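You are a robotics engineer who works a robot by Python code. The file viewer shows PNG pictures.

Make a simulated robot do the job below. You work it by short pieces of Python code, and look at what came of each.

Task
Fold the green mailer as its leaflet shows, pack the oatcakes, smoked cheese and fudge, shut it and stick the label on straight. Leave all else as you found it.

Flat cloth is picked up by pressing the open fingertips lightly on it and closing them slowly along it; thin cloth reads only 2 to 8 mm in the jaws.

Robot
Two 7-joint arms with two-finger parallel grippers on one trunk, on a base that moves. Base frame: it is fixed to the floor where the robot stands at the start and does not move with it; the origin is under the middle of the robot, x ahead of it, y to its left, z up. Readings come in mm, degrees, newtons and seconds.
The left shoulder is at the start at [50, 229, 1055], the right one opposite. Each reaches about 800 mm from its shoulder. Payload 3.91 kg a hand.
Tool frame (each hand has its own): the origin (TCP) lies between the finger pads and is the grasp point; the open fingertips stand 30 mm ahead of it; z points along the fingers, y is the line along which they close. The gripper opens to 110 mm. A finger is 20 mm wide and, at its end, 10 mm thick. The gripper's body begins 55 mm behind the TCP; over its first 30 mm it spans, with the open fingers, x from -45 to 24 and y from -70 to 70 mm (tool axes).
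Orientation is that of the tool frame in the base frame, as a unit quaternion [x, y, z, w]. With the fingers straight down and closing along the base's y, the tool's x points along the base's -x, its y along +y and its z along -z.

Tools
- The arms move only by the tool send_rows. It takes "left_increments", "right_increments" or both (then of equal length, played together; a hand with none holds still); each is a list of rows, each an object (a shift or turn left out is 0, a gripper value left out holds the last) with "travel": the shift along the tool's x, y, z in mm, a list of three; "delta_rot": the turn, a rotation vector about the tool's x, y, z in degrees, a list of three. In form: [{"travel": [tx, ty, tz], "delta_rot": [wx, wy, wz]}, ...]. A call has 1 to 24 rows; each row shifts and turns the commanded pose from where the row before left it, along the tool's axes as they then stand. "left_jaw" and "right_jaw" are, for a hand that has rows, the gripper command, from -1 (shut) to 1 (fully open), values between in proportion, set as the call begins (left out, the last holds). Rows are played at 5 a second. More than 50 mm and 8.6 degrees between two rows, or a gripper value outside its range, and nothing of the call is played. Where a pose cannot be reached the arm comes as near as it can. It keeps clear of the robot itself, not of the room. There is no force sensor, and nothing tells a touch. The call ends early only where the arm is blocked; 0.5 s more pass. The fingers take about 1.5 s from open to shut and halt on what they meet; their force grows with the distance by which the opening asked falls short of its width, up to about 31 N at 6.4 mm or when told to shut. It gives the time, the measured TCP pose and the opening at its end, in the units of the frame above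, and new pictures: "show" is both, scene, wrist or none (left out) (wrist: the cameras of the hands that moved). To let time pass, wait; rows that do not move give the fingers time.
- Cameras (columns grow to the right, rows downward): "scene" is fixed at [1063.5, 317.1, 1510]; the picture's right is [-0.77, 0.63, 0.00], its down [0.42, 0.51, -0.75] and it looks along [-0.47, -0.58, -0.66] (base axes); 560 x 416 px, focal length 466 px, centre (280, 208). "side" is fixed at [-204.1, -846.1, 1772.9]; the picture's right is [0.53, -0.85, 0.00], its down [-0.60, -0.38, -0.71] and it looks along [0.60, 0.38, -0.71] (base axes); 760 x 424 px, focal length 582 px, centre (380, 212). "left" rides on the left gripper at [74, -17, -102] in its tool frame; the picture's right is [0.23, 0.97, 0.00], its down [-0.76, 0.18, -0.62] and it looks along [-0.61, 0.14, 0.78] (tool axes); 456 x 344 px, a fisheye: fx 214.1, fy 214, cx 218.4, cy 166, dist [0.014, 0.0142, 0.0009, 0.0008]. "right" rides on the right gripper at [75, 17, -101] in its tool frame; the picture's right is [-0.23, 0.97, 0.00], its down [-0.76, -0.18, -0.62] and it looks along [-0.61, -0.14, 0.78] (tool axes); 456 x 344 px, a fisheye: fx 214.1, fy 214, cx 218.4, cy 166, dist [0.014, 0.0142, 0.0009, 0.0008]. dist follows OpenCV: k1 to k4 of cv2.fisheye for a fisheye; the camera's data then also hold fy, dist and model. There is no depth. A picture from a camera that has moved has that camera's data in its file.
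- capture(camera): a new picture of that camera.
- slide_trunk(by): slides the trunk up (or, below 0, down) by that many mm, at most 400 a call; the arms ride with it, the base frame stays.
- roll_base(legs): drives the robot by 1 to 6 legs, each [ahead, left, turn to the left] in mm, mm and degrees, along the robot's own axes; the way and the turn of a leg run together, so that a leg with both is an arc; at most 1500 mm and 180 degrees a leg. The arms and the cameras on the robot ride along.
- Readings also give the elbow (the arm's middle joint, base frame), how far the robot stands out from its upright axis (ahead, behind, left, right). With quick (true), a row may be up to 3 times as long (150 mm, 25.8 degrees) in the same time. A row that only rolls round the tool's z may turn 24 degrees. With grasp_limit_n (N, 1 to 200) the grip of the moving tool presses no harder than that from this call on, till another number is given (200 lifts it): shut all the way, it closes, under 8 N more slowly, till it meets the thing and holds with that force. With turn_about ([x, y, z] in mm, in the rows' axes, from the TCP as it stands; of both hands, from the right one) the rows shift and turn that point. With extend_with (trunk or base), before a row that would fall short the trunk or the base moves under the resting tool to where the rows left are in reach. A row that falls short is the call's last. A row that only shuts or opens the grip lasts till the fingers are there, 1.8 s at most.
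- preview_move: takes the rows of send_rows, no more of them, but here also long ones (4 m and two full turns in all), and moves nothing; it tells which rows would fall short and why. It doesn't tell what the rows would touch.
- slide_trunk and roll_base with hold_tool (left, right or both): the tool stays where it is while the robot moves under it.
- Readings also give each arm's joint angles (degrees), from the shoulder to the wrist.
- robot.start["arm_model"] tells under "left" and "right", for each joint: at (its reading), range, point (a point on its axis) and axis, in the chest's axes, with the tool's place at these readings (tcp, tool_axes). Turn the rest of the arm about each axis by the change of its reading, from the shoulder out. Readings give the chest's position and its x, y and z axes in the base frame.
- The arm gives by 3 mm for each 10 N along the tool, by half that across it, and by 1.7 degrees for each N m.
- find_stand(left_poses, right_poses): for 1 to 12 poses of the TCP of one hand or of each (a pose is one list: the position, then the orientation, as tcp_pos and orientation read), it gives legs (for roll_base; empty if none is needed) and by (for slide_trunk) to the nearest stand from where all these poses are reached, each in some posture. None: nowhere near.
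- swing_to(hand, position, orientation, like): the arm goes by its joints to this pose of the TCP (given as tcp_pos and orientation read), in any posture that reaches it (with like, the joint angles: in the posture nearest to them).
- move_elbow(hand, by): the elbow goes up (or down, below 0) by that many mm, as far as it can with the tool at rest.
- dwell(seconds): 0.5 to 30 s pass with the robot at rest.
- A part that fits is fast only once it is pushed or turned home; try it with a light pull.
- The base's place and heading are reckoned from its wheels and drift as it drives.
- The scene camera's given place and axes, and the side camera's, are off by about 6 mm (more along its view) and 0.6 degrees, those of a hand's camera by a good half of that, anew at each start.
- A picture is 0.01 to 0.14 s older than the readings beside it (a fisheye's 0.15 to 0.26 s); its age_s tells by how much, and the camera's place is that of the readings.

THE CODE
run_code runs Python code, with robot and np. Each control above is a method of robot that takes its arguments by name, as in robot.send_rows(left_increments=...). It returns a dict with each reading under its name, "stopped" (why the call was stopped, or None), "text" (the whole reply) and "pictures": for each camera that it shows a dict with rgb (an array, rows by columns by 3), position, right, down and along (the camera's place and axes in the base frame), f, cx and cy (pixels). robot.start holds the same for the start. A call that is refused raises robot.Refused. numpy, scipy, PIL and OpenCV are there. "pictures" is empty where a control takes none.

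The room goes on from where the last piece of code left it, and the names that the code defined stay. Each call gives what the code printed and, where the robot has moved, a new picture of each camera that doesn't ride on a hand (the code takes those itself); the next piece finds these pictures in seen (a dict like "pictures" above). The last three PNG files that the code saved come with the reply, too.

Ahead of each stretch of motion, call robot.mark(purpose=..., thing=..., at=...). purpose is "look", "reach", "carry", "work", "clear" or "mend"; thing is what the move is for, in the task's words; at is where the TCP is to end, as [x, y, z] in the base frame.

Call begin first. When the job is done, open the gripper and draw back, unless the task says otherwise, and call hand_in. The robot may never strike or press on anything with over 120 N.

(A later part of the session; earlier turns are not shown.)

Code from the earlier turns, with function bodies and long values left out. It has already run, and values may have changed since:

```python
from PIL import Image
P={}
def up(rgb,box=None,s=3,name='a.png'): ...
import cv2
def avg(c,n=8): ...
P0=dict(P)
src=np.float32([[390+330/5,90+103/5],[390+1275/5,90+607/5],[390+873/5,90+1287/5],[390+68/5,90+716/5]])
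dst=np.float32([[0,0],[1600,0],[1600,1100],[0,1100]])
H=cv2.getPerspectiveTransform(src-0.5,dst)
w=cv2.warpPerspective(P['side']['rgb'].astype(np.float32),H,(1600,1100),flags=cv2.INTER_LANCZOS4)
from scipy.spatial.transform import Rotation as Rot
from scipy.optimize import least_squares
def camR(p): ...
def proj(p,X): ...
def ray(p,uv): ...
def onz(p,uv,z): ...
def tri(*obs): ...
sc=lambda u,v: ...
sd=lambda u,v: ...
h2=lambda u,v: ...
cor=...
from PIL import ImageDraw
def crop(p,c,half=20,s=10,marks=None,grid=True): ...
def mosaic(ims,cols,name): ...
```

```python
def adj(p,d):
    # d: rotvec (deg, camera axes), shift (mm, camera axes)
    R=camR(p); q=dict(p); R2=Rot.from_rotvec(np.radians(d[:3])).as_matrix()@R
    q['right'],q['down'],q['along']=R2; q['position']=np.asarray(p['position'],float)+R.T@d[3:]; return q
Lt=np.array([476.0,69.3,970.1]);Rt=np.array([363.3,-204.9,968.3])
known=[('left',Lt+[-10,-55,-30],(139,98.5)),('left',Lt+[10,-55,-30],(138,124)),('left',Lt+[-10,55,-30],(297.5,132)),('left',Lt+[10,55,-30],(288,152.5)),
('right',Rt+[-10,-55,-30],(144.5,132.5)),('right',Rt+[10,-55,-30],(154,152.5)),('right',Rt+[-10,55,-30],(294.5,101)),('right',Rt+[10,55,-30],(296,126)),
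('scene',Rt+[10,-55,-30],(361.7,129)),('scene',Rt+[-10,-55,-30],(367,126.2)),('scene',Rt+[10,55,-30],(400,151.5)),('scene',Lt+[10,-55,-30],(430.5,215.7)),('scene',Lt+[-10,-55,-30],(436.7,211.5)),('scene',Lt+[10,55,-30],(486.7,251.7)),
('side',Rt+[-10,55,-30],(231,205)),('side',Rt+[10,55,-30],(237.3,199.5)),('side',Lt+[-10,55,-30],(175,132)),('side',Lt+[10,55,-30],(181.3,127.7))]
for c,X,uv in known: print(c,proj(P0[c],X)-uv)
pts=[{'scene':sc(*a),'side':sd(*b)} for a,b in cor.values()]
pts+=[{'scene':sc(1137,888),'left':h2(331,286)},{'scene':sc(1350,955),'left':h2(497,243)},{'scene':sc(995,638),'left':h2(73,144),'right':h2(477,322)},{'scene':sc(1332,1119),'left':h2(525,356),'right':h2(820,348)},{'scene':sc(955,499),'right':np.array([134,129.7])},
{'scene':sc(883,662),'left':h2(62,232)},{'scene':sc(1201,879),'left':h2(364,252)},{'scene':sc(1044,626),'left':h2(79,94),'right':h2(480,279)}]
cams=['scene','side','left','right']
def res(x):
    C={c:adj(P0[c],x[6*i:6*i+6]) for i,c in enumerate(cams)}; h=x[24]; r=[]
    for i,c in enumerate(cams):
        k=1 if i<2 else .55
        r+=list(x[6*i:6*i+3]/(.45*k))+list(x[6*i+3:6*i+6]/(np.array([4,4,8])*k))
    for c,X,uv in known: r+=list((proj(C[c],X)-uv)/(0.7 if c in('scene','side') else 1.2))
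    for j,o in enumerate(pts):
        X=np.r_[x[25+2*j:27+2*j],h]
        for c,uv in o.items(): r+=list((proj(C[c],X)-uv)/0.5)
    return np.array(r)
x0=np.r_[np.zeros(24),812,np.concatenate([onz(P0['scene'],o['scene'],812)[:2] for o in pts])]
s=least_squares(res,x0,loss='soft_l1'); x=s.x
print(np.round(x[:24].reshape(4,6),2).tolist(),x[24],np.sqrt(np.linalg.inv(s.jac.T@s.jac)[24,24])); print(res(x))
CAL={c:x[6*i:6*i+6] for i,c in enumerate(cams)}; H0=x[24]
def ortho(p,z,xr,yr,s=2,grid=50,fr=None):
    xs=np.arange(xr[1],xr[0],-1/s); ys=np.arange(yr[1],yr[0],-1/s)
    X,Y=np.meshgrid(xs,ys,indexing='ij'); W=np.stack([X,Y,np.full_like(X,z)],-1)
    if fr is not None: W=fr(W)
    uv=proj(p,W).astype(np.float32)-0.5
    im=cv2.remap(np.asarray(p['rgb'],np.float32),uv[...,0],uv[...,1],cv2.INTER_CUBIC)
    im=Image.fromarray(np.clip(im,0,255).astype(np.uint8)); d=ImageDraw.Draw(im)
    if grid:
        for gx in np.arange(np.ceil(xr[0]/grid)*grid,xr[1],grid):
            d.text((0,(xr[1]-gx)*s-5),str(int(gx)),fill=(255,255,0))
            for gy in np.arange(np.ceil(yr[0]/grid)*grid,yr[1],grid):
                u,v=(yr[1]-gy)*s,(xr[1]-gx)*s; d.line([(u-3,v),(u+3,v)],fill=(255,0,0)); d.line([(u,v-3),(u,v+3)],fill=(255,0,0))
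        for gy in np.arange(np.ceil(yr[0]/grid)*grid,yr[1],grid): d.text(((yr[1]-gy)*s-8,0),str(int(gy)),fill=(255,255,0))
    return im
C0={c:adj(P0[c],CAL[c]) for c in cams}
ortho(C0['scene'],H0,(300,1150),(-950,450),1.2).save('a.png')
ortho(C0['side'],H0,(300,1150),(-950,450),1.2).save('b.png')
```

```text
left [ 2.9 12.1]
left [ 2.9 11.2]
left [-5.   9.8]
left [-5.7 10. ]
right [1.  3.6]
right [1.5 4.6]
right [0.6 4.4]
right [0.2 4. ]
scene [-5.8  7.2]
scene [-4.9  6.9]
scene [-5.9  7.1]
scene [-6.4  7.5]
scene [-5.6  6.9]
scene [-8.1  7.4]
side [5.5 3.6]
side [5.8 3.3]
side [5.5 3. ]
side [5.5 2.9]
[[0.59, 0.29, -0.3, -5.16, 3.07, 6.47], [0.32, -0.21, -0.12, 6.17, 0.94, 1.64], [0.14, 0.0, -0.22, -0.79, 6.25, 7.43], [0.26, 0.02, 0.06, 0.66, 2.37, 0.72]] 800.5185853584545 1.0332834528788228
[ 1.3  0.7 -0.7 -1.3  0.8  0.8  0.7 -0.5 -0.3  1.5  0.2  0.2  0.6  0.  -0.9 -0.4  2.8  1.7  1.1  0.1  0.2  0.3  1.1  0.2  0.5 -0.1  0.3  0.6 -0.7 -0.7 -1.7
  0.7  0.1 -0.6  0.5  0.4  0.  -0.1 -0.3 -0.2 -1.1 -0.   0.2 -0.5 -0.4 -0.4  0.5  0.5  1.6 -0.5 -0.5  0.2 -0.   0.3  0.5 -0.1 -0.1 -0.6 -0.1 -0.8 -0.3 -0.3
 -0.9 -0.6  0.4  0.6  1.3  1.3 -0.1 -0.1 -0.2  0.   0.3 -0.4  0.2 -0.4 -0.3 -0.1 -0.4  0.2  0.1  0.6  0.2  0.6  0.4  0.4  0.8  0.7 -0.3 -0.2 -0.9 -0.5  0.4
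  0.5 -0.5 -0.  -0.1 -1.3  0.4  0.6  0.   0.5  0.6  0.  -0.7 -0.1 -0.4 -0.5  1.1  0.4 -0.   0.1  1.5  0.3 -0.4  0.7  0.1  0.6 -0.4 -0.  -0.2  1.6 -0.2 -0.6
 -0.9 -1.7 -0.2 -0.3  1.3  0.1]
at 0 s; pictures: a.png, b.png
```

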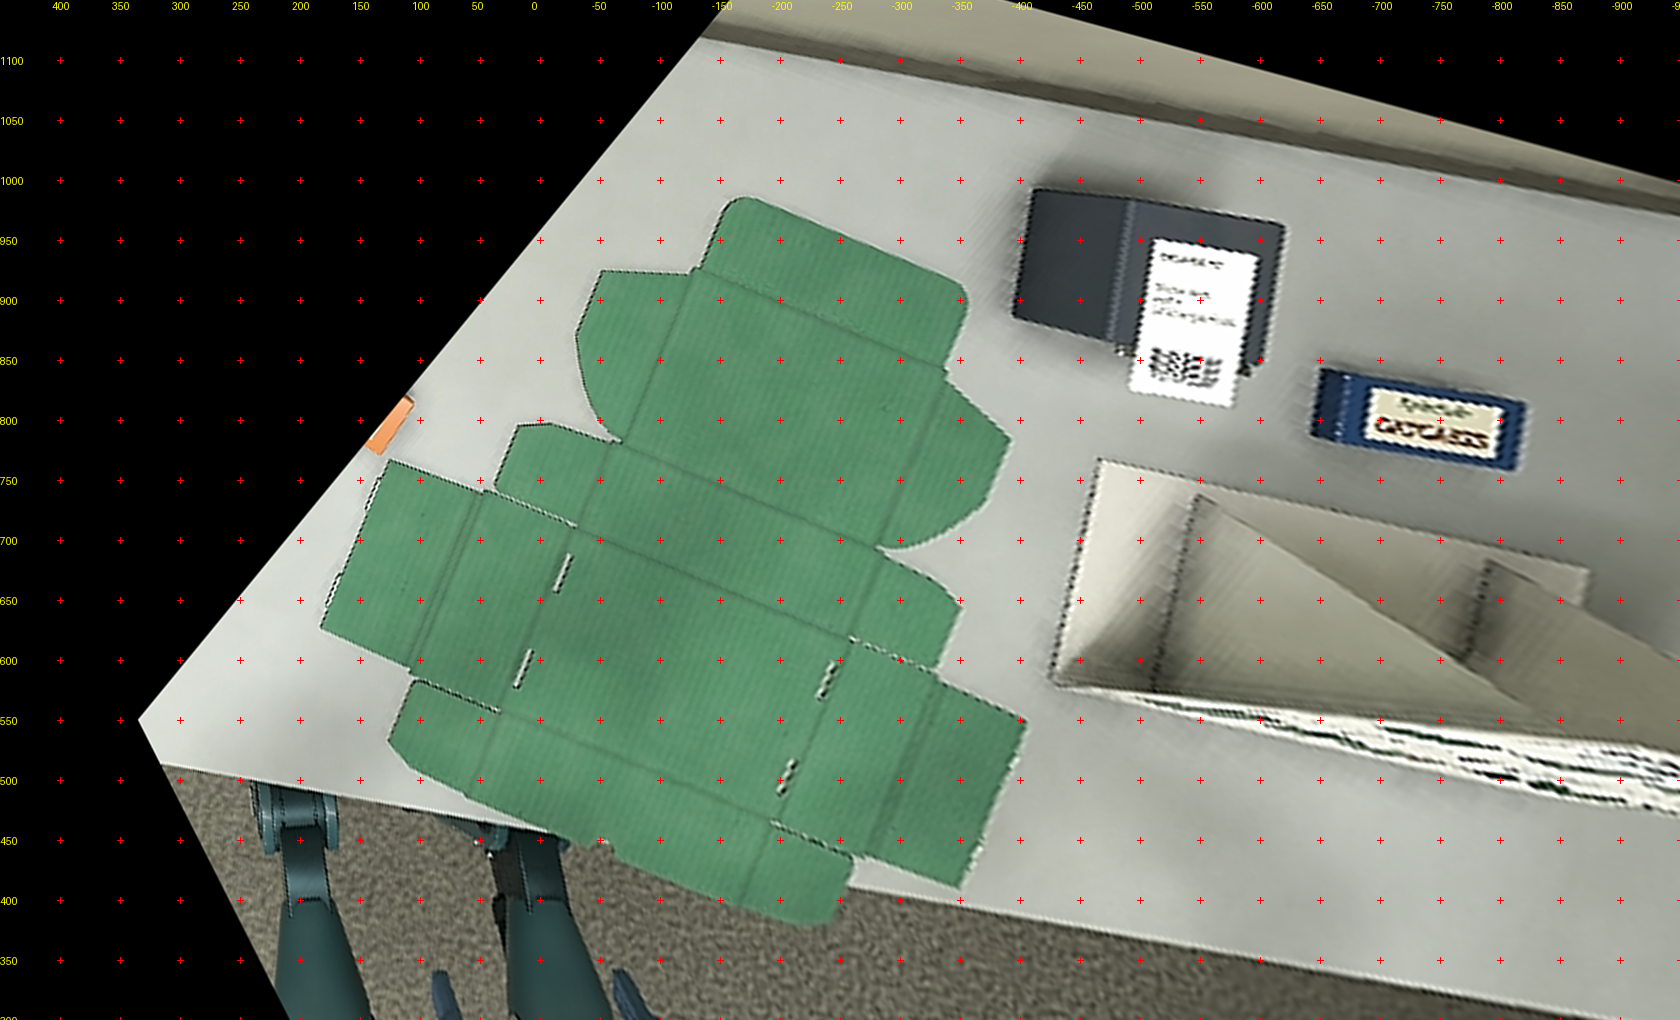

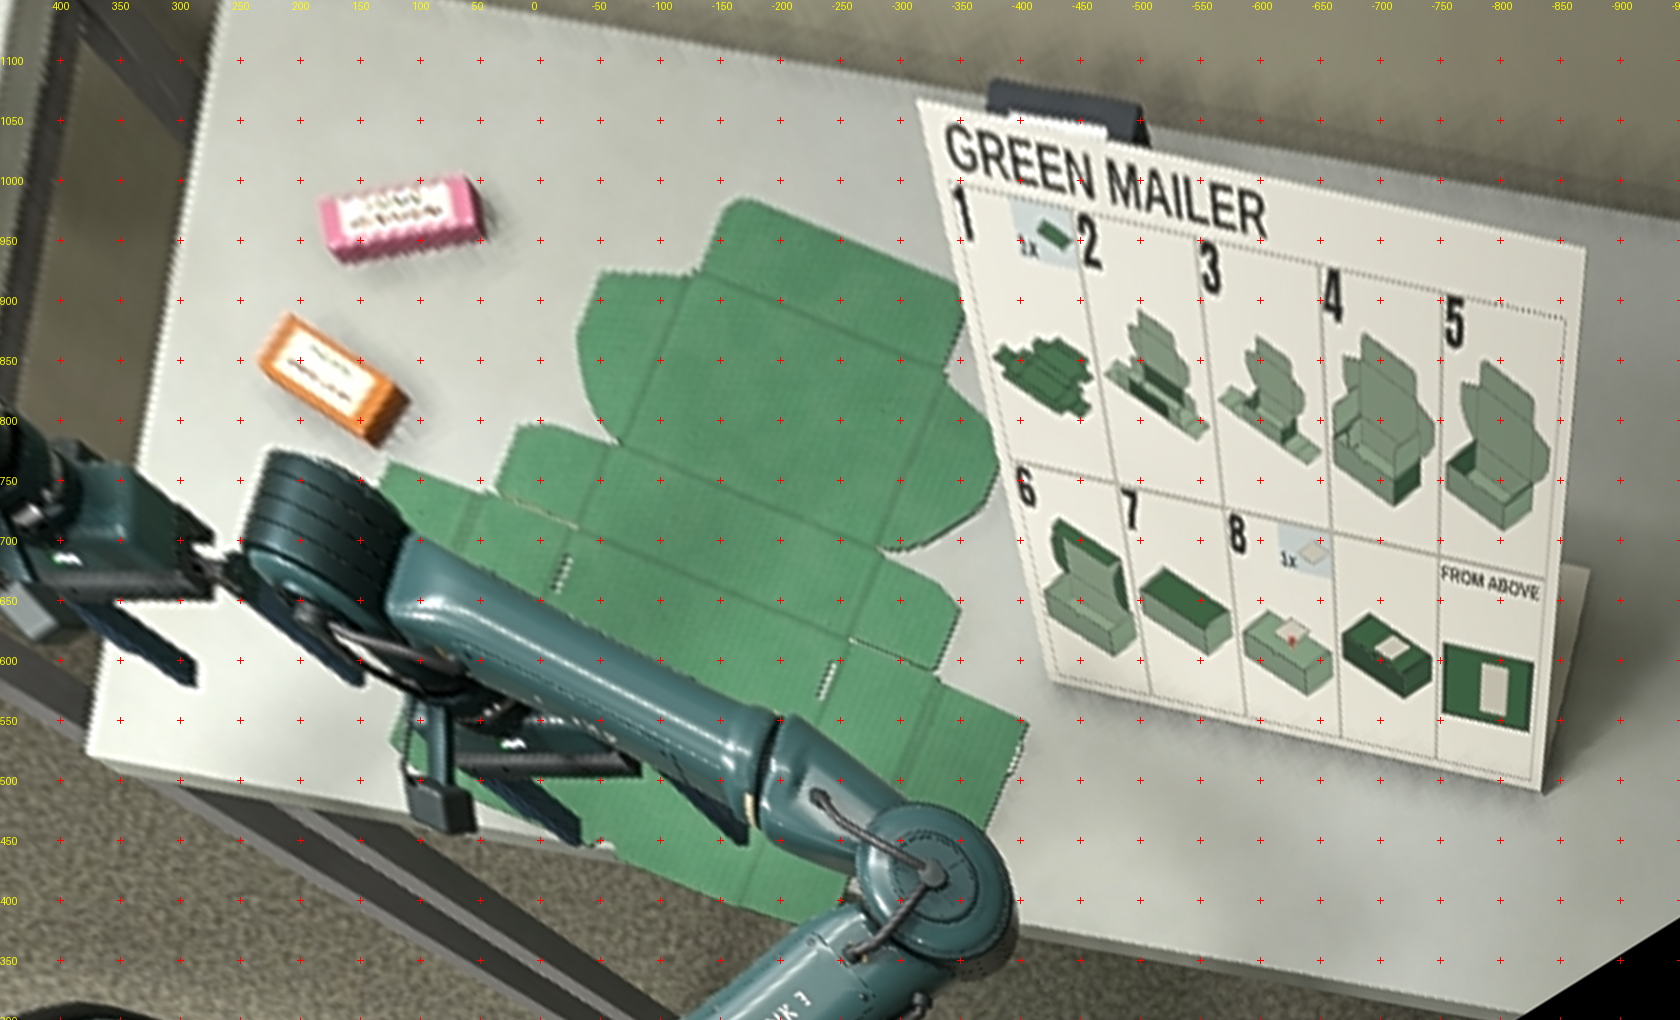

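```python
def frame(o,yaw):
    c,s=np.cos(np.radians(yaw)),np.sin(np.radians(yaw)); R=np.array([[c,-s,0],[s,c,0],[0,0,1]])
    return lambda W: np.asarray(W,float)@R.T+np.r_[o[:2],0]
B0=frame(np.array([588,-111.]),-21.8)
ortho(C0['scene'],H0,(-180,400),(-310,310),2.6,50,B0).save('a.png')
ortho(C0['left'],H0,(-180,200),(-310,310),2.6,50,B0).save('b.png')
```

```text
at 0 s; pictures: a.png, b.png
```

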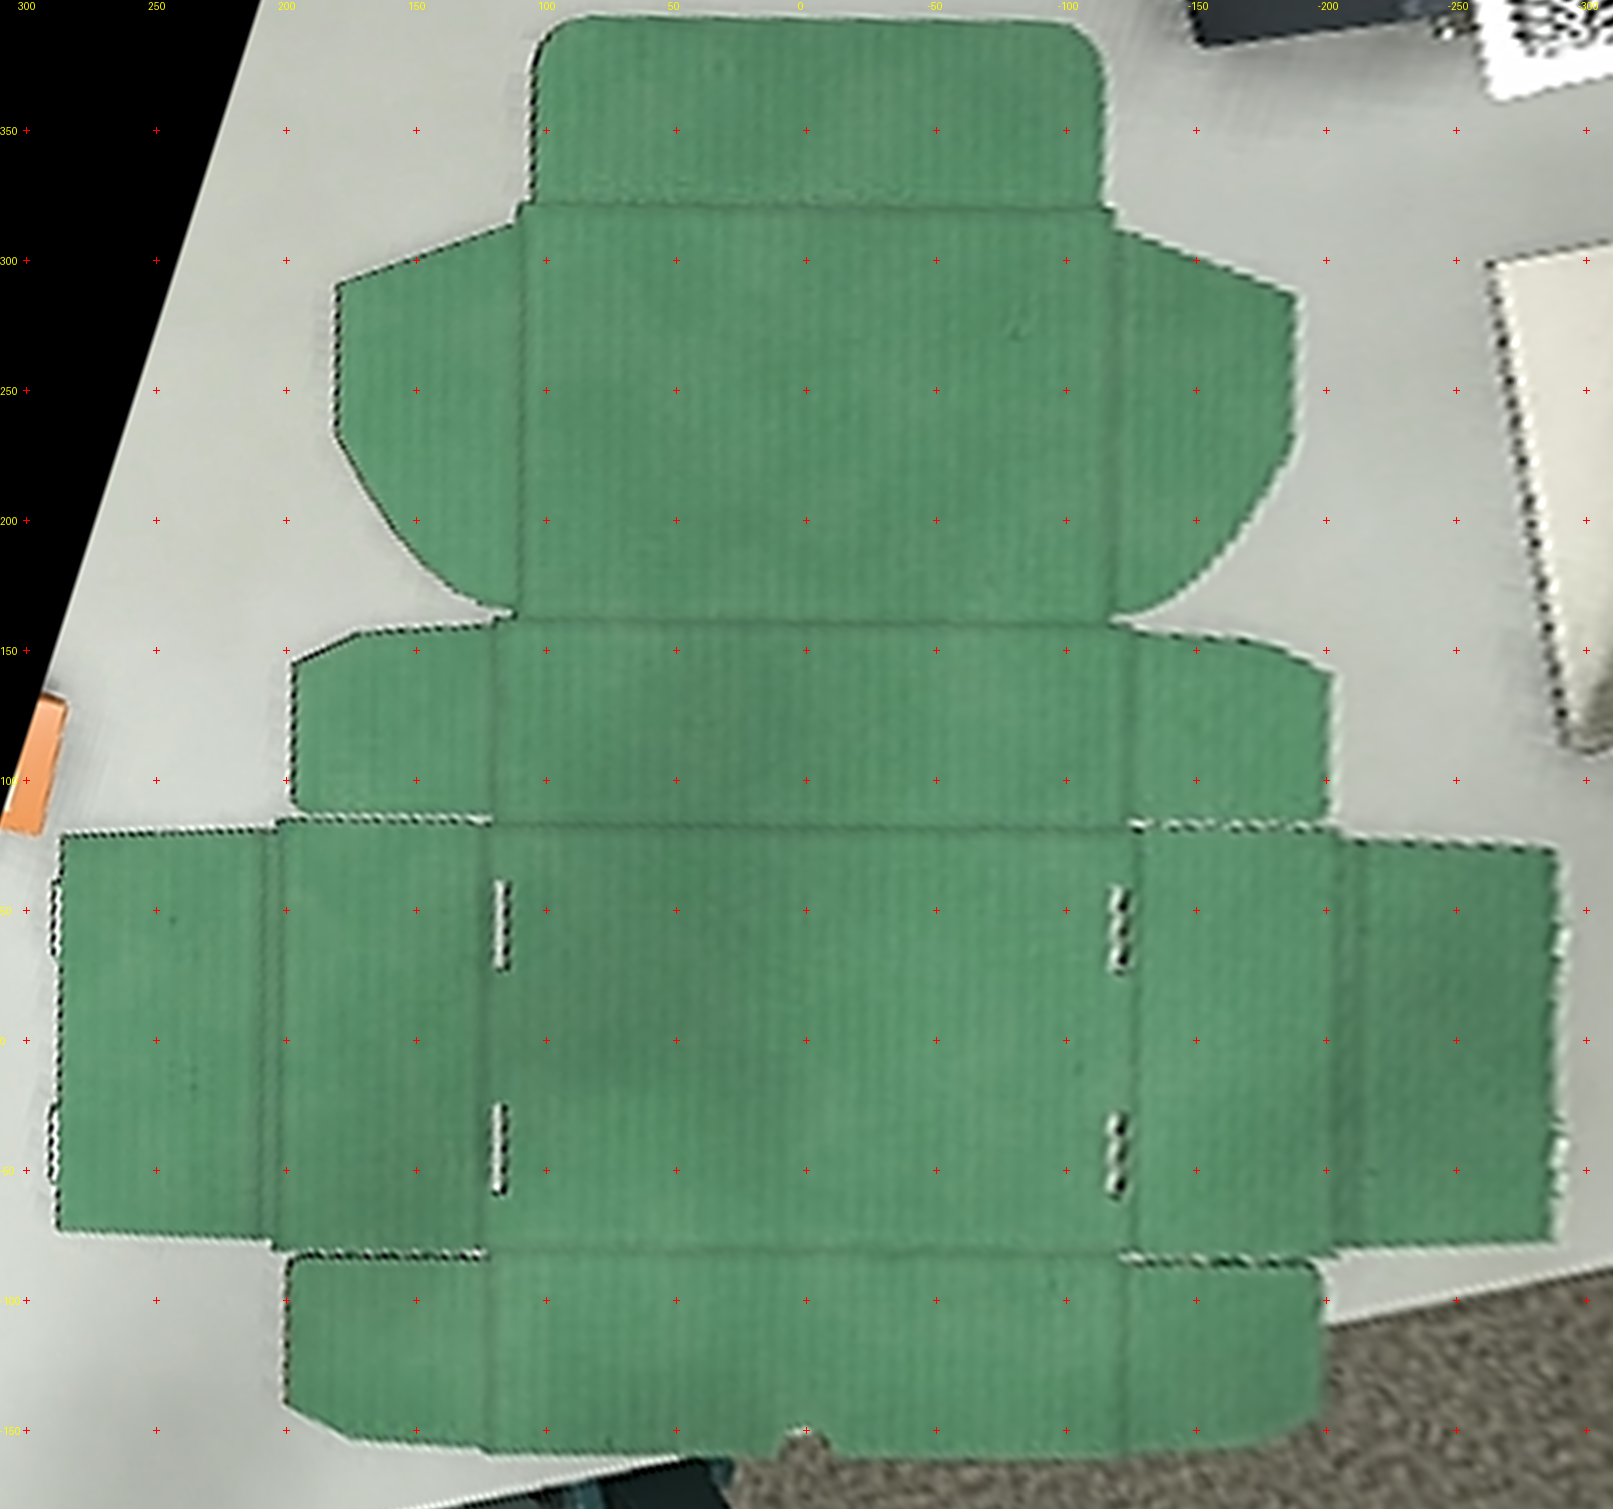

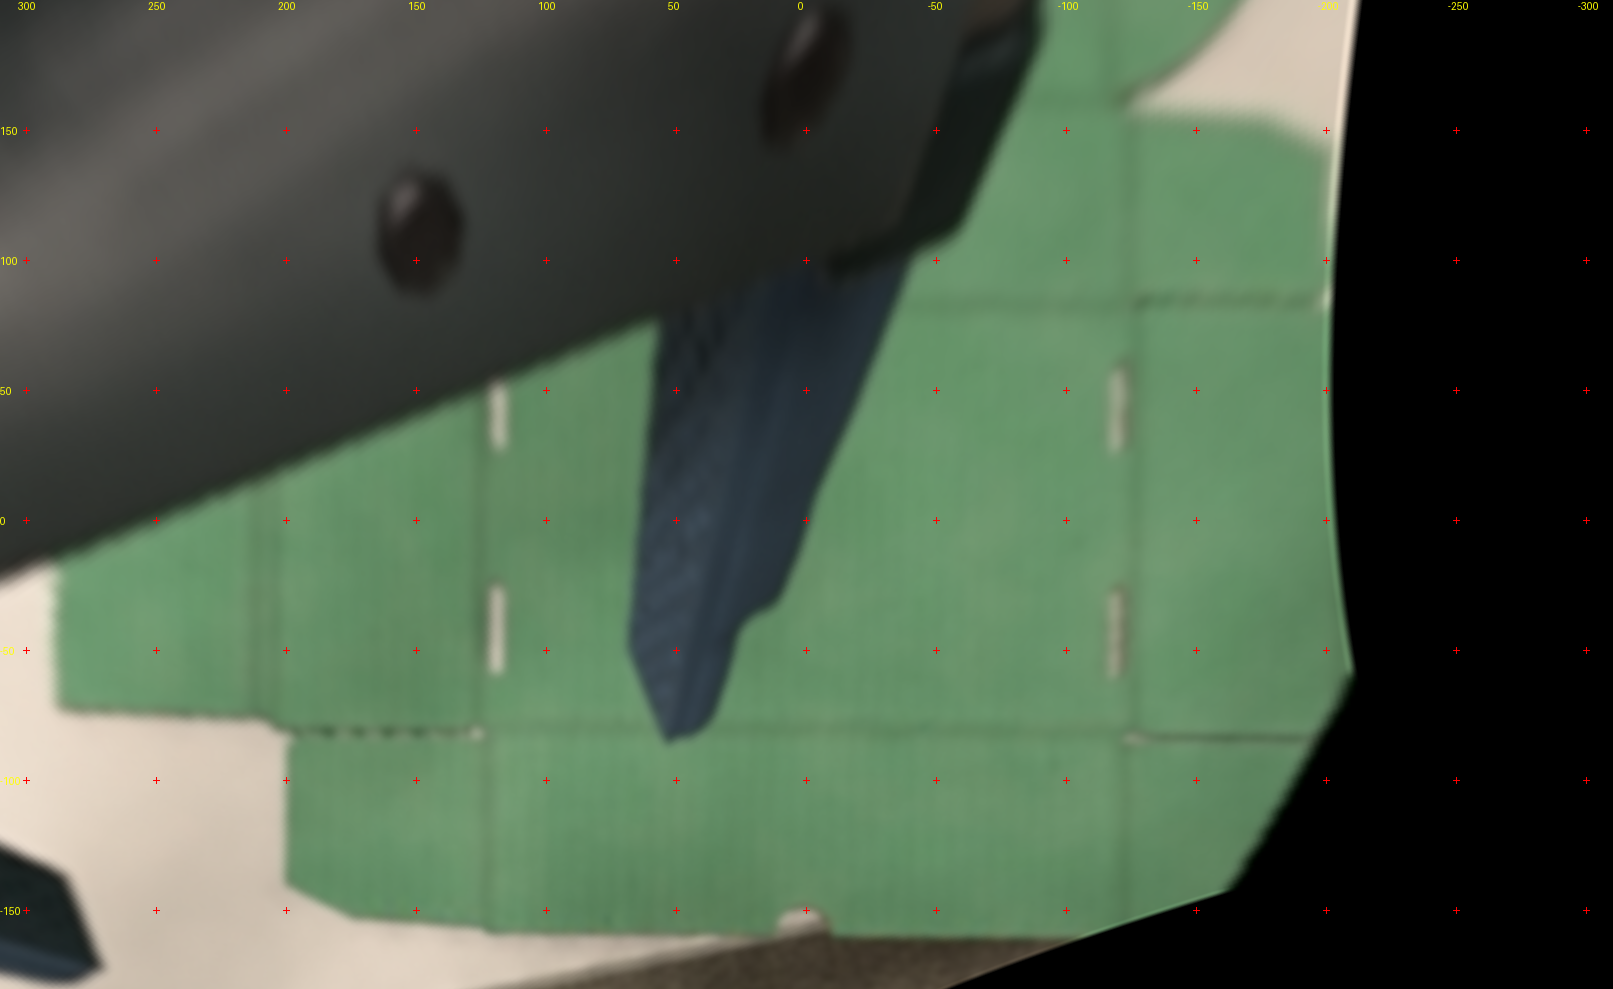

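```python
up(P0['side']['rgb'],(0,0,380,424),3,'a.png')
up(P0['scene']['rgb'],(340,0,560,416),3,'b.png')
print('leaflet top left',tri((C0['scene'],sc(495,285)),(C0['side'],np.array([390+330/5,90+103/5]))))
print('leaflet top right',tri((C0['scene'],sc(357,69)),(C0['side'],np.array([390+1275/5,90+607/5]))))
print('leaflet bot left',tri((C0['scene'],sc(732,535)),(C0['side'],np.array([390+68/5,90+716/5]))))
print('printer top back left',tri((C0['scene'],sc(208,720)),(C0['side'],sd(1388,341))))
print('printer top back right',tri((C0['scene'],sc(174,613)),(C0['side'],sd(1547,412))))
print('label back left',tri((C0['scene'],sc(243,686)),(C0['side'],sd(1400,366))))
print('label back right',tri((C0['scene'],sc(219,614)),(C0['side'],sd(1497,411))))
mosaic([crop(C0['scene'],(100,222),(55,50),7),crop(C0['side'],(296,92),(55,50),7)],2,'c.png')
```

```text
leaflet top left (array([ 726.6, -458.8, 1062.3]), [array([0.1, 0.1]), array([ 0.1, -0.1])])
leaflet top right (array([ 634.4, -864.9, 1062. ]), [array([-0.3, -0.3]), array([-0.5,  0.4])])
leaflet bot left (array([ 581.7, -426.7,  803.1]), [array([-0.1, -0. ]), array([-0.1,  0. ])])
printer top back left (array([ 989.6, -409.8,  872.2]), [array([1.6, 0.7]), array([ 1. , -0.7])])
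printer top back right (array([ 971.2, -525.9,  872.6]), [array([0.5, 0.2]), array([ 0.4, -0.3])])
label back left (array([ 963. , -427.6,  873.6]), [array([-0.1, -0. ]), array([-0.1,  0. ])])
label back right (array([ 949. , -500.5,  877. ]), [array([0.2, 0.1]), array([ 0.1, -0.1])])
at 0 s; pictures: a.png, b.png, c.png
```

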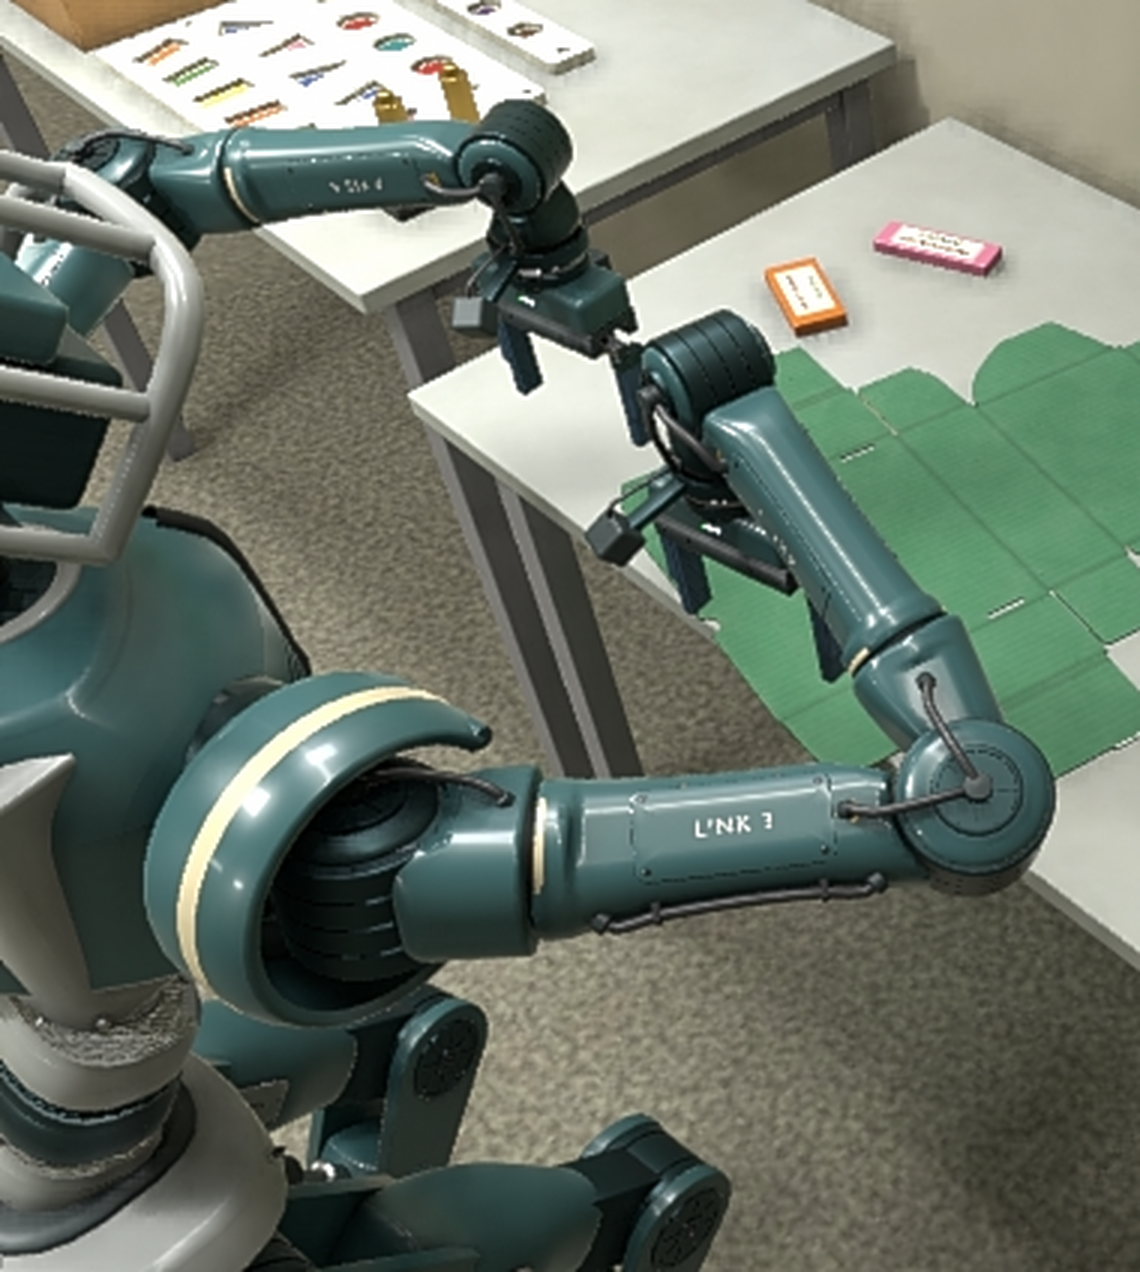

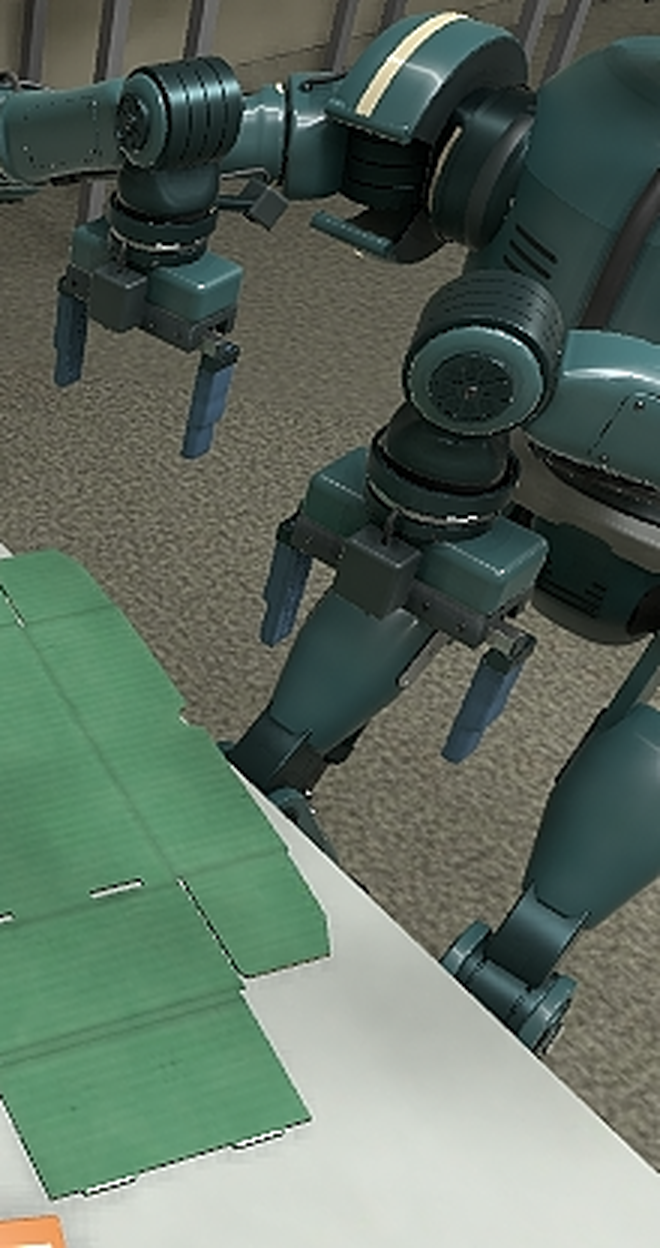

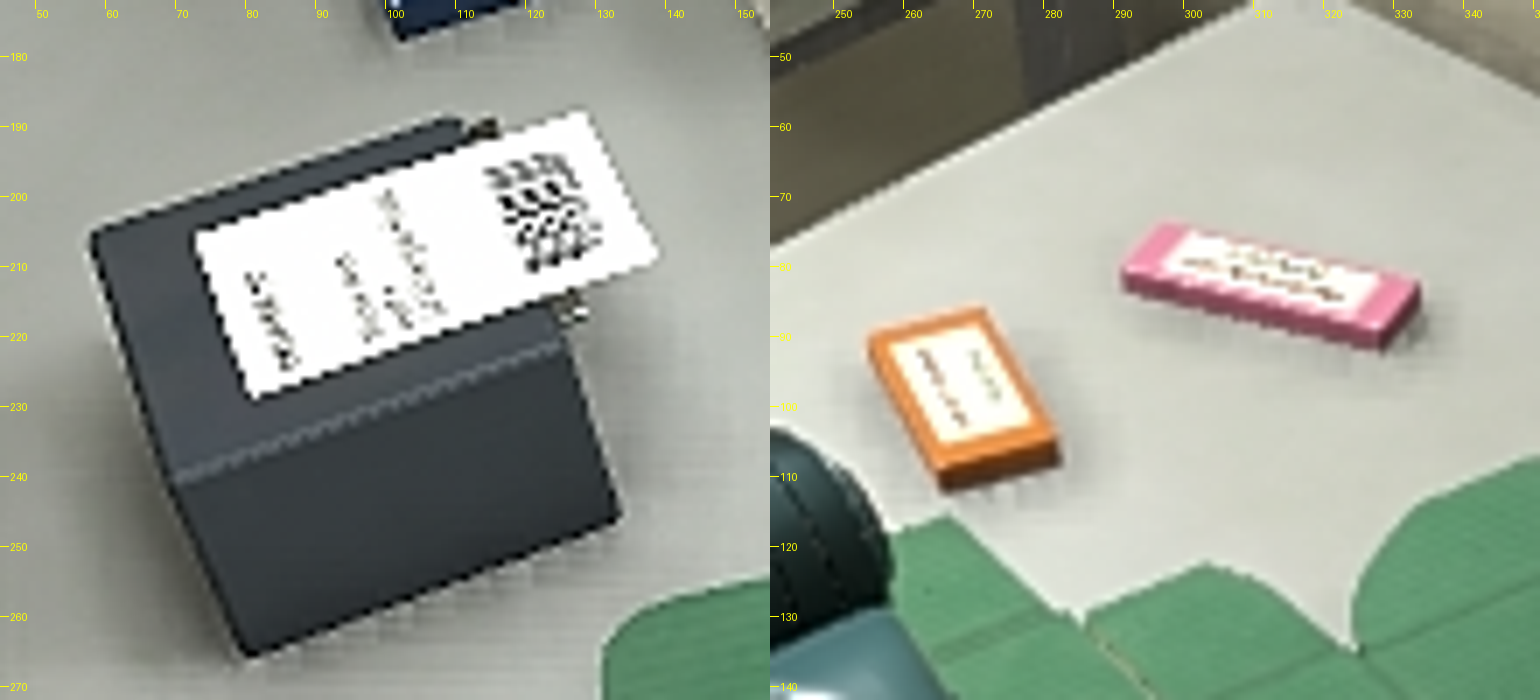

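```python
AM=robot.start['arm_model']
def rodr(a,t):
    K=np.array([[0,-a[2],a[1]],[a[2],0,-a[0]],[-a[1],a[0],0]]); return np.eye(3)+np.sin(t)*K+(1-np.cos(t))*K@K
for h in AM:
    m=AM[h]; m['ax']=np.array(m['axis'])/np.linalg.norm(m['axis'],axis=1)[:,None]; m['pt']=np.array(m['point']); m['rg']=np.array(m['range'])
    u_,s_,v_=np.linalg.svd(np.array(m['tool_axes']).T); m['R0']=u_@v_
def fk(h,q):
    m=AM[h];R=np.eye(3);t=np.zeros(3);pts=[];axs=[]
    for i in range(7):
        a=m['ax'][i];p=m['pt'][i]; pts.append(R@p+t);axs.append(R@a)
        Ri=rodr(a,np.radians(q[i]-m['at'][i])); t=R@(p-Ri@p)+t; R=R@Ri
    return R@np.array(m['tcp'])+t,R@m['R0'],np.array(pts),np.array(axs)
def ik(h,p,R,q0,it=60,mid=True):
    m=AM[h];q=np.array(q0,float);lo,hi=m['rg'][:,0]+2,m['rg'][:,1]-2
    for k in range(it):
        pp,RR,pts,axs=fk(h,q); e=np.r_[(p-pp)/200,Rot.from_matrix(R@RR.T).as_rotvec()]
        J=np.vstack([np.cross(axs,pp-pts).T/200,axs.T])
        z=(q-(lo+hi)/2)/((hi-lo)/2); w=np.ones(7)
        for rep in range(3):
            Jw=J*w; Jp=(Jw.T@np.linalg.inv(Jw@Jw.T+1e-3*np.eye(6)))*w[:,None]
            dq=Jp@e
            if mid and k<it-8: dq+=(np.eye(7)-Jp@J)@(-0.15*z**7*w)
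            bad=((q<=lo+1e-6)&(dq<0))|((q>=hi-1e-6)&(dq>0))
            if not (bad&(w>0)).any(): break
            w[bad]=0
        dq=np.degrees(dq); mx=np.abs(dq).max()
        if mx>15: dq*=15/mx
        q=np.clip(q+dq,lo,hi)
        if mx<0.02: break
    pp,RR,pts,axs=fk(h,q)
    return q,np.linalg.norm(p-pp),np.degrees(np.linalg.norm(Rot.from_matrix(R@RR.T).as_rotvec())),pts
def Rz(a): return Rot.from_euler('z',a,degrees=True).as_matrix()
def Ry(a): return Rot.from_euler('y',a,degrees=True).as_matrix()
def Rx(a): return Rot.from_euler('x',a,degrees=True).as_matrix()
DOWN=np.diag([-1.,1,-1])
def ori(yaw=0,fw=0,lf=0):
    # fingers down, rolled by yaw about the vertical, then leaned so that they point forward (fw) and to the left (lf)
    return Rx(lf)@Ry(-fw)@Rz(yaw)@DOWN
tests=[('left',(20,60,30),ori()),('right',(-140,-100,55),ori(90,45)),('right',(-140,-100,55),ori(-90,45)),('right',(-81,-100,70),ori(90)),('right',(-81,-100,70),ori(-90)),('left',(-81,60,70),ori(90)),('left',(-81,60,70),ori(-90)),
('left',(120,160,30),ori()),('right',(120,-160,30),ori()),('left',(0,300,30),ori()),('right',(0,-300,30),ori()),('left',(0,260,50),ori(0,0,-45)),('right',(0,-260,50),ori(0,0,45)),('left',(0,120,50),ori()),('right',(0,-120,50),ori()),('left',(130,60,330),ori(0,45)),('left',(130,60,330),ori(0,0)),('left',(80,130,200),ori(0,60))]
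for D,zc in [(440,1054),(440,1150),(420,1200),(460,1200)]:
    print(D,zc)
    for h,p,R in tests:
        q,ep,er,pts=ik(h,np.array(p)+[D,0,800-zc],R,AM[h]['at'])
        print('  ',h,p,np.round(q),round(ep),round(er),'elbow',np.round(pts[3]-[D,0,800-zc]))
```

```text
440 1054
   left (20, 60, 30) [  93.   23. -100.   94.  -88.   81. -109.] 0 0 elbow [-98. 333. 264.]
   right (-140, -100, 55) [ 108.    8. -120.  142. -126.   96. -129.] 32 7 elbow [ -92. -256.  339.]
   right (-140, -100, 55) [ 104.   11. -117.  142. -127.  100.   48.] 32 7 elbow [ -88. -268.  317.]
   right (-81, -100, 70) [  88.   38.  -87.  126.  -95.   94. -170.] 12 14 elbow [-134. -404.  247.]
   right (-81, -100, 70) [ 97.  36. -97. 121. -86.  85.  -6.] 0 0 elbow [-130. -396.  285.]
   left (-81, 60, 70) [ 101.   28. -100.  117.  -84.   81.   -2.] 0 0 elbow [-111.  356.  304.]
   left (-81, 60, 70) [  97.   33.  -96.  120.  -89.   86. -170.] 24 13 elbow [-120.  380.  283.]
   left (120, 160, 30) [  90.   28.  -97.   72.  -88.   83. -135.] 0 0 elbow [-106.  355.  254.]
   right (120, -160, 30) [  88.   28.  -94.   72.  -90.   85. -135.] 0 0 elbow [-107. -356.  244.]
   left (0, 300, 30) [  89.   62.  -95.  106.  -92.   84. -136.] 0 0 elbow [-228.  494.  250.]
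   right (0, -300, 30) [  82.   62.  -87.  106.  -94.   88. -136.] 0 0 elbow [-229. -494.  233.]
   left (0, 260, 50) [  49.   67.  -50.   98.  -63.   74. -159.] 0 0 elbow [-278.  507.  174.]
   right (0, -260, 50) [  38.   61.  -34.   98.  -70.   81. -156.] 0 0 elbow [-279. -496.  139.]
   left (0, 120, 50) [  95.   35.  -99.  104.  -87.   83. -111.] 0 0 elbow [-126.  391.  276.]
   right (0, -120, 50) [  93.   35.  -96.  104.  -89.   85. -111.] 0 0 elbow [-126. -392.  266.]
   left (130, 60, 330) [ 122.   21.  -95.   87. -101.   80. -113.] 0 0 elbow [-139.  323.  411.]
   left (130, 60, 330) [ 119.   -7. -103.   19.  -64.  112. -152.] 0 0 elbow [-122.  172.  399.]
   left (80, 130, 200) [ 110.   41. -104.  124. -139.   77.  -88.] 0 0 elbow [-158.  419.  334.]
440 1150
   left (20, 60, 30) [  80.   22. -100.   89. -100.   76. -110.] 0 0 elbow [-100.  326.  293.]
   right (-140, -100, 55) [  97.    4. -142.  142. -153.   95. -115.] 0 0 elbow [ -80. -237.  374.]
   right (-140, -100, 55) [  95.    7. -141.  142. -154.   96.   61.] 0 0 elbow [ -80. -252.  361.]
   right (-81, -100, 70) [ 124.   14. -145.  122.  -89.   37. -170.] 23 10 elbow [-129. -292.  507.]
   right (-81, -100, 70) [  79.   36.  -96.  118. -104.   83.   -6.] 0 0 elbow [-132. -394.  299.]
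   left (-81, 60, 70) [  85.   27. -102.  115. -100.   79.   -1.] 0 0 elbow [-107.  354.  319.]
   left (-81, 60, 70) [ 109.   24. -127.  117.  -95.   59. -170.] 49 12 elbow [-112.  340.  434.]
   left (120, 160, 30) [  79.   25.  -96.   67.  -95.   76. -137.] 0 0 elbow [-107.  343.  293.]
   right (120, -160, 30) [  77.   25.  -92.   67.  -98.   78. -137.] 0 0 elbow [-109. -344.  283.]
   left (0, 300, 30) [  76.   59.  -96.  101. -101.   74. -136.] 0 0 elbow [-221.  486.  305.]
   right (0, -300, 30) [  68.   59.  -85.  101. -104.   78. -137.] 0 0 elbow [-227. -486.  285.]
   left (0, 260, 50) [  28.   56.  -34.   91.  -76.   76. -166.] 0 0 elbow [-288.  479.  197.]
   right (0, -260, 50) [  27.   55.  -32.   91.  -78.   77. -166.] 0 0 elbow [-290. -476.  190.]
   left (0, 120, 50) [  81.   34.  -99.  101. -100.   78. -111.] 0 0 elbow [-125.  385.  306.]
   right (0, -120, 50) [  78.   34.  -95.  101. -102.   81. -112.] 0 0 elbow [-129. -387.  292.]
   left (130, 60, 330) [ 114.   24.  -99.   96. -112.   75. -103.] 0 0 elbow [-122.  337.  464.]
   left (130, 60, 330) [ 113.    6. -102.   48.  -67.   98. -138.] 0 0 elbow [-103.  243.  468.]
   left (80, 130, 200) [  99.   39. -112.  123. -155.   75.  -79.] 0 0 elbow [-141.  412.  383.]
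420 1200
   left (20, 60, 30) [  73.   22. -101.   89. -106.   73. -108.] 0 0 elbow [-88. 325. 312.]
   right (-140, -100, 55) [  84.    5. -145.  136. -162.  100. -118.] 0 0 elbow [ -64. -244.  349.]
   right (-140, -100, 55) [  84.    5. -145.  136. -162.  100.   62.] 0 0 elbow [ -64. -244.  349.]
   right (-81, -100, 70) [ 112.   11. -145.  119.  -94.   36. -170.] 2 1 elbow [ -81. -277.  502.]
   right (-81, -100, 70) [  70.   36.  -97.  119. -113.   82.   -5.] 0 0 elbow [-123. -394.  309.]
   left (-81, 60, 70) [  77.   27. -104.  115. -109.   78.    1.] 0 0 elbow [-93. 352. 331.]
   left (-81, 60, 70) [ 109.    7. -139.  115.  -91.   41. -170.] 1 1 elbow [-73. 256. 487.]
   left (120, 160, 30) [  74.   26.  -98.   69.  -98.   71. -135.] 0 0 elbow [-94. 346. 319.]
   right (120, -160, 30) [  71.   26.  -92.   69. -102.   74. -135.] 0 0 elbow [ -99. -348.  306.]
   left (0, 300, 30) [  69.   59.  -97.  101. -106.   68. -134.] 0 0 elbow [-207.  485.  336.]
   right (0, -300, 30) [  61.   59.  -86.  101. -109.   73. -136.] 0 0 elbow [-216. -486.  316.]
   left (0, 260, 50) [  16.   48.  -21.   90.  -86.   80. -170.] 0 0 elbow [-295.  453.  198.]
   right (0, -260, 50) [  16.   48.  -21.   90.  -86.   80. -170.] 0 0 elbow [-295. -454.  199.]
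   left (0, 120, 50) [  75.   34. -100.  101. -107.   74. -109.] 0 0 elbow [-112.  385.  326.]
   right (0, -120, 50) [  70.   34.  -95.  101. -109.   78. -110.] 0 0 elbow [-119. -388.  309.]
   left (130, 60, 330) [ 110.   25. -101.  104. -118.   75.  -95.] 0 0 elbow [-97. 344. 493.]
   left (130, 60, 330) [ 109.   12. -101.   63.  -70.   93. -131.] 0 0 elbow [-79. 275. 499.]
   left (80, 130, 200) [ 101.   35. -125.  124. -162.   75.  -65.] 0 0 elbow [-109.  392.  441.]
460 1200
   left (20, 60, 30) [  74.   18. -100.   79. -103.   73. -116.] 0 0 elbow [-122.  308.  313.]
   right (-140, -100, 55) [  89.    8. -145.  133. -161.   92. -121.] 0 0 elbow [-102. -260.  376.]
   right (-140, -100, 55) [  88.    9. -144.  133. -162.   92.   58.] 0 0 elbow [-103. -266.  372.]
   right (-81, -100, 70) [ 112.   11. -145.  115.  -95.   37. -170.] 8 5 elbow [-119. -277.  498.]
   right (-81, -100, 70) [  71.   34.  -95.  111. -110.   81.  -11.] 0 0 elbow [-157. -386.  312.]
   left (-81, 60, 70) [  78.   26. -102.  107. -106.   77.   -6.] 0 0 elbow [-130.  347.  334.]
   left (-81, 60, 70) [ 119.    3. -145.  110.  -85.   30. -170.] 51 12 elbow [-131.  233.  537.]
   left (120, 160, 30) [  74.   19.  -96.   53.  -96.   72. -144.] 0 0 elbow [-122.  310.  315.]
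   right (120, -160, 30) [  72.   19.  -91.   53. -100.   74. -144.] 0 0 elbow [-125. -311.  306.]
   left (0, 300, 30) [  71.   54.  -97.   92. -103.   69. -139.] 0 0 elbow [-222.  467.  333.]
   right (0, -300, 30) [  65.   54.  -87.   92. -106.   73. -140.] 0 0 elbow [-230. -468.  315.]
   left (0, 260, 50) [  20.   39.  -15.   81.  -94.   88. -170.] 14 4 elbow [-309.  421.  177.]
   right (0, -260, 50) [  19.   37.  -13.   81.  -97.   89. -170.] 13 4 elbow [-309. -414.  172.]
   left (0, 120, 50) [  76.   31. -100.   92. -103.   74. -116.] 0 0 elbow [-143.  370.  328.]
   right (0, -120, 50) [  72.   31.  -94.   92. -107.   77. -117.] 0 0 elbow [-148. -372.  312.]
   left (130, 60, 330) [ 108.   23. -101.   94. -118.   72. -102.] 0 0 elbow [-130.  333.  485.]
   left (130, 60, 330) [ 106.    5. -100.   45.  -73.   96. -140.] 0 0 elbow [-111.  236.  484.]
   left (80, 130, 200) [  94.   37. -116.  116. -162.   71.  -75.] 0 0 elbow [-150.  399.  412.]
at 0 s; pictures: none, as the robot has not moved
```

```python
LOG=[]
def keep(r):
    global S
    S=r; LOG.append({k:v for k,v in r.items() if k not in('pictures','text')}); return r
def show(r=None):
    r=r or S
    for k,v in r.items():
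        if k not in('pictures','text','arm_model','chest axes'): print(k,v)
robot.mark(purpose='reach',thing='green mailer',at=[648,-62,1085])
keep(robot.slide_trunk(by=115))
keep(robot.roll_base(legs=[[171.7,90.8,-22.2]]))
show(); print(S['chest axes']); print(S['text'][:1500])
```

```text
stopped None
time 4.0
left_tcp_pos [650.7, -52.6, 1085.5]
left_orientation [0.186, 0.983, 0.001, 0.0]
left_gripper_width 110.0
left_joint angles [100.5, 22.9, -85.0, 87.9, -80.6, 99.4, -113.8]
left_elbow [615.0, 240.8, 1227.1]
right_tcp_pos [445.8, -267.3, 1083.2]
right_orientation [0.185, 0.983, 0.0, 0.0]
right_gripper_width 110.0
right_joint angles [80.4, 50.2, -56.8, 122.1, -81.2, 115.0, -108.0]
right_elbow [259.8, -465.1, 1145.6]
trunk travel left (down, up) [-389.0, 114.0]
robot x, y, heading [181.4, 55.6, -21.5]
stands out [521.0, 295.0, 393.0, 526.0]
chest position [183.1, 54.3, 1169.0]
[[0.932, -0.3626, -0.0004], [0.3626, 0.932, -0.0001], [0.0004, -0.0001, 1.0]]
time: 4.0
left_tcp_pos: [650.7, -52.6, 1085.5]
left_orientation: [0.186, 0.983, 0.001, 0.0]
left_gripper_width: 110.0
left_joint angles: [100.5, 22.9, -85.0, 87.9, -80.6, 99.4, -113.8]
left_elbow: [615.0, 240.8, 1227.1]
right_tcp_pos: [445.8, -267.3, 1083.2]
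right_orientation: [0.185, 0.983, 0.0, 0.0]
right_gripper_width: 110.0
right_joint angles: [80.4, 50.2, -56.8, 122.1, -81.2, 115.0, -108.0]
right_elbow: [259.8, -465.1, 1145.6]
trunk travel left (down, up): [-389.0, 114.0]
robot x, y, heading: [181.4, 55.6, -21.5]
stands out: [521.0, 295.0, 393.0, 526.0]
chest position: [183.1, 54.3, 1169.0]
chest axes: [[0.932, -0.3626, -0.0004], [0.3626, 0.932, -0.0001], [0.0004, -0.0001, 1.0]]
at 4 s; pictures: scene, side
```

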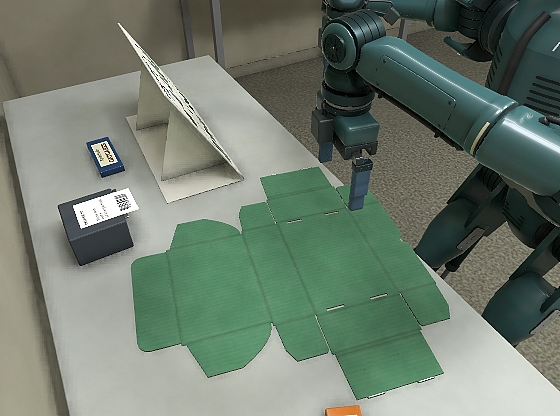

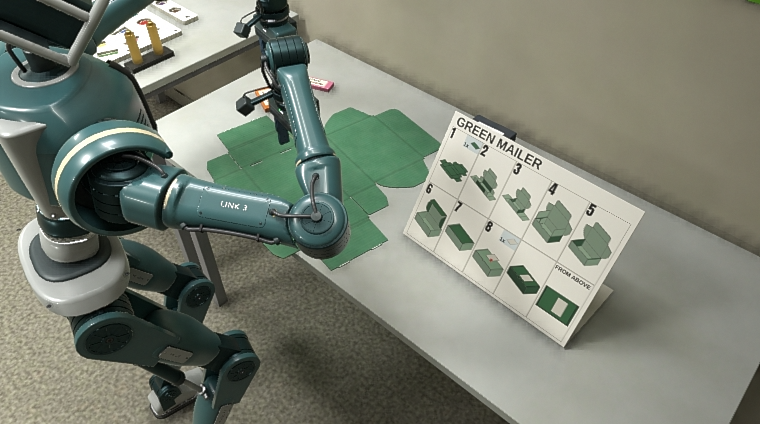

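```python
# ---- blank model -------------------------------------------------
BX=dict(o=np.array([588.3,-112.2,800.5]),yaw=-22.4)   # in the robot's reported frame
def toW(p): return np.asarray(p,float)@Rz(BX['yaw']).T+BX['o']
def toB(p): return (np.asarray(p,float)-BX['o'])@Rz(BX['yaw'])
HU,HV,WH=81.5,126.,78.7
def rotl(P,pt,ax,ang): return (np.asarray(P,float)-pt)@rodr(np.array(ax,float),np.radians(ang)).T+pt
def model(A={}):
    g=lambda k:A.get(k,0.); out={}
    z=lambda L:np.array([[a,b,0.] for a,b in L])
    out['base']=z([(-HU,-HV),(HU,-HV),(HU,HV),(-HU,HV)])
    for su,n in((-1,'F'),(1,'B')):
        T=lambda P,su=su,n=n:rotl(P,np.array([su*HU,0,0]),[0,-su,0],g(n))
        out[n]=T(z([(su*HU,-123),(su*(HU+WH),-123),(su*(HU+WH),123),(su*HU,123)]))
        for sv,m in((1,'l'),(-1,'r')):
            E=z([(su*84,sv*123),(su*84.5,sv*199.5),(su*142,sv*199.5),(su*154,sv*175),(su*157.5,sv*123)])
            out[n+m]=T(rotl(E,np.array([0,sv*123,0]),[sv,0,0],g(n+m)))
        if n=='B':
            T2=lambda P:T(rotl(P,np.array([HU+WH,0,0]),[0,-1,0],g('lid')))
            out['lid']=T2(z([(160.2,-114),(320,-114),(320,114),(160.2,114)]))
            out['tuck']=T2(rotl(z([(320,-110),(378,-110),(389,-104),(393,-92),(393,92),(389,104),(378,110),(320,110)]),np.array([320,0,0]),[0,-1,0],g('tuck')))
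            for sv,m in((1,'l'),(-1,'r')):
                out['D'+m]=T2(rotl(z([(163,sv*114),(170,sv*135),(186,sv*154),(205,sv*169),(232,sv*185),(288,sv*185),(313,sv*114)]),np.array([0,sv*114,0]),[sv,0,0],g('D'+m)))
    for sv,m in((1,'l'),(-1,'r')):
        T=lambda P:rotl(P,np.array([0,sv*HV,0]),[sv,0,0],g('S'+m))
        T2=lambda P:T(rotl(P,np.array([0,sv*204.5,0]),[sv,0,0],A.get('P'+m,g('I'+m)/2)))
        T3=lambda P:T2(rotl(P,np.array([0,sv*211.5,0]),[sv,0,0],g('I'+m)-A.get('P'+m,g('I'+m)/2)))
        out['S'+m]=T(z([(-82,sv*HV),(-82,sv*204.5),(82,sv*204.5),(82,sv*HV)]))
        out['I'+m]=T3(z([(-78,sv*211.5),(-75.5,sv*288),(75.5,sv*288),(78,sv*211.5)]))
        for su in(-1,1): out['slot%d%s'%(su,m)]=z([(su*26,sv*117),(su*60,sv*117),(su*60,sv*121),(su*26,sv*121)])
    return out
def dens(Q,n=8,closed=True):
    Q=np.asarray(Q,float)
    if closed: Q=np.vstack([Q,Q[:1]])
    return np.vstack([np.linspace(Q[i],Q[i+1],n,endpoint=False) for i in range(len(Q)-1)]+[Q[-1:]])
def over(p,A=None,box=None,s=3,extra=[],keys=None,col=(255,0,0),gain=1):
    box=box or (0,0,p['rgb'].shape[1],p['rgb'].shape[0])
    im=Image.fromarray(np.clip(np.asarray(p['rgb'],float)*gain,0,255).astype(np.uint8)).crop(box); im=im.resize((int(im.width*s),int(im.height*s)),Image.BICUBIC); d=ImageDraw.Draw(im)
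    L=[(dens(toW(Q)),col) for k,Q in model(A).items() if keys is None or k in keys] if A is not None else []
    for Q,c in L+[(dens(e),(255,255,0)) for e in extra]:
        uv=(proj(p,Q)-box[:2])*s
        if np.abs(uv).max()<1e4: d.line([tuple(a) for a in uv],fill=c)
    return im
def Rq(q): return Rot.from_quat(q).as_matrix()
def meas(h,r=None):
    r=r or S; return np.array(r[h+'_tcp_pos'],float),Rq(r[h+'_orientation'])
def fingers(h,r=None):
    r=r or S; p,R=meas(h,r); w=r[h+'_gripper_width']/2
    return [np.array([[-10,s*w,-10],[-10,s*w,30],[10,s*w,30],[10,s*w,-10]])@R.T+p for s in(-1,1)]
RAW=[]
def snap(cs=('scene','side','left','right'),n=3):
    global C
    raw={c:avg(c,n) for c in cs}; RAW.append((raw,dict(LOG[-1])))
    C={c:adj(raw[c],CAL[c]) for c in cs}; return C
snap()
F=fingers('left')+fingers('right')
mosaic([over(C['left'],{},None,2,F[:2]),over(C['right'],{},None,2,F[2:])],2,'a.png')
mosaic([over(C['scene'],{},(120,100,470,416),2.6,F),over(C['side'],{},(180,50,460,290),3.2,F)],2,'b.png')
```

```text
at 4 s; pictures: a.png, b.png
```

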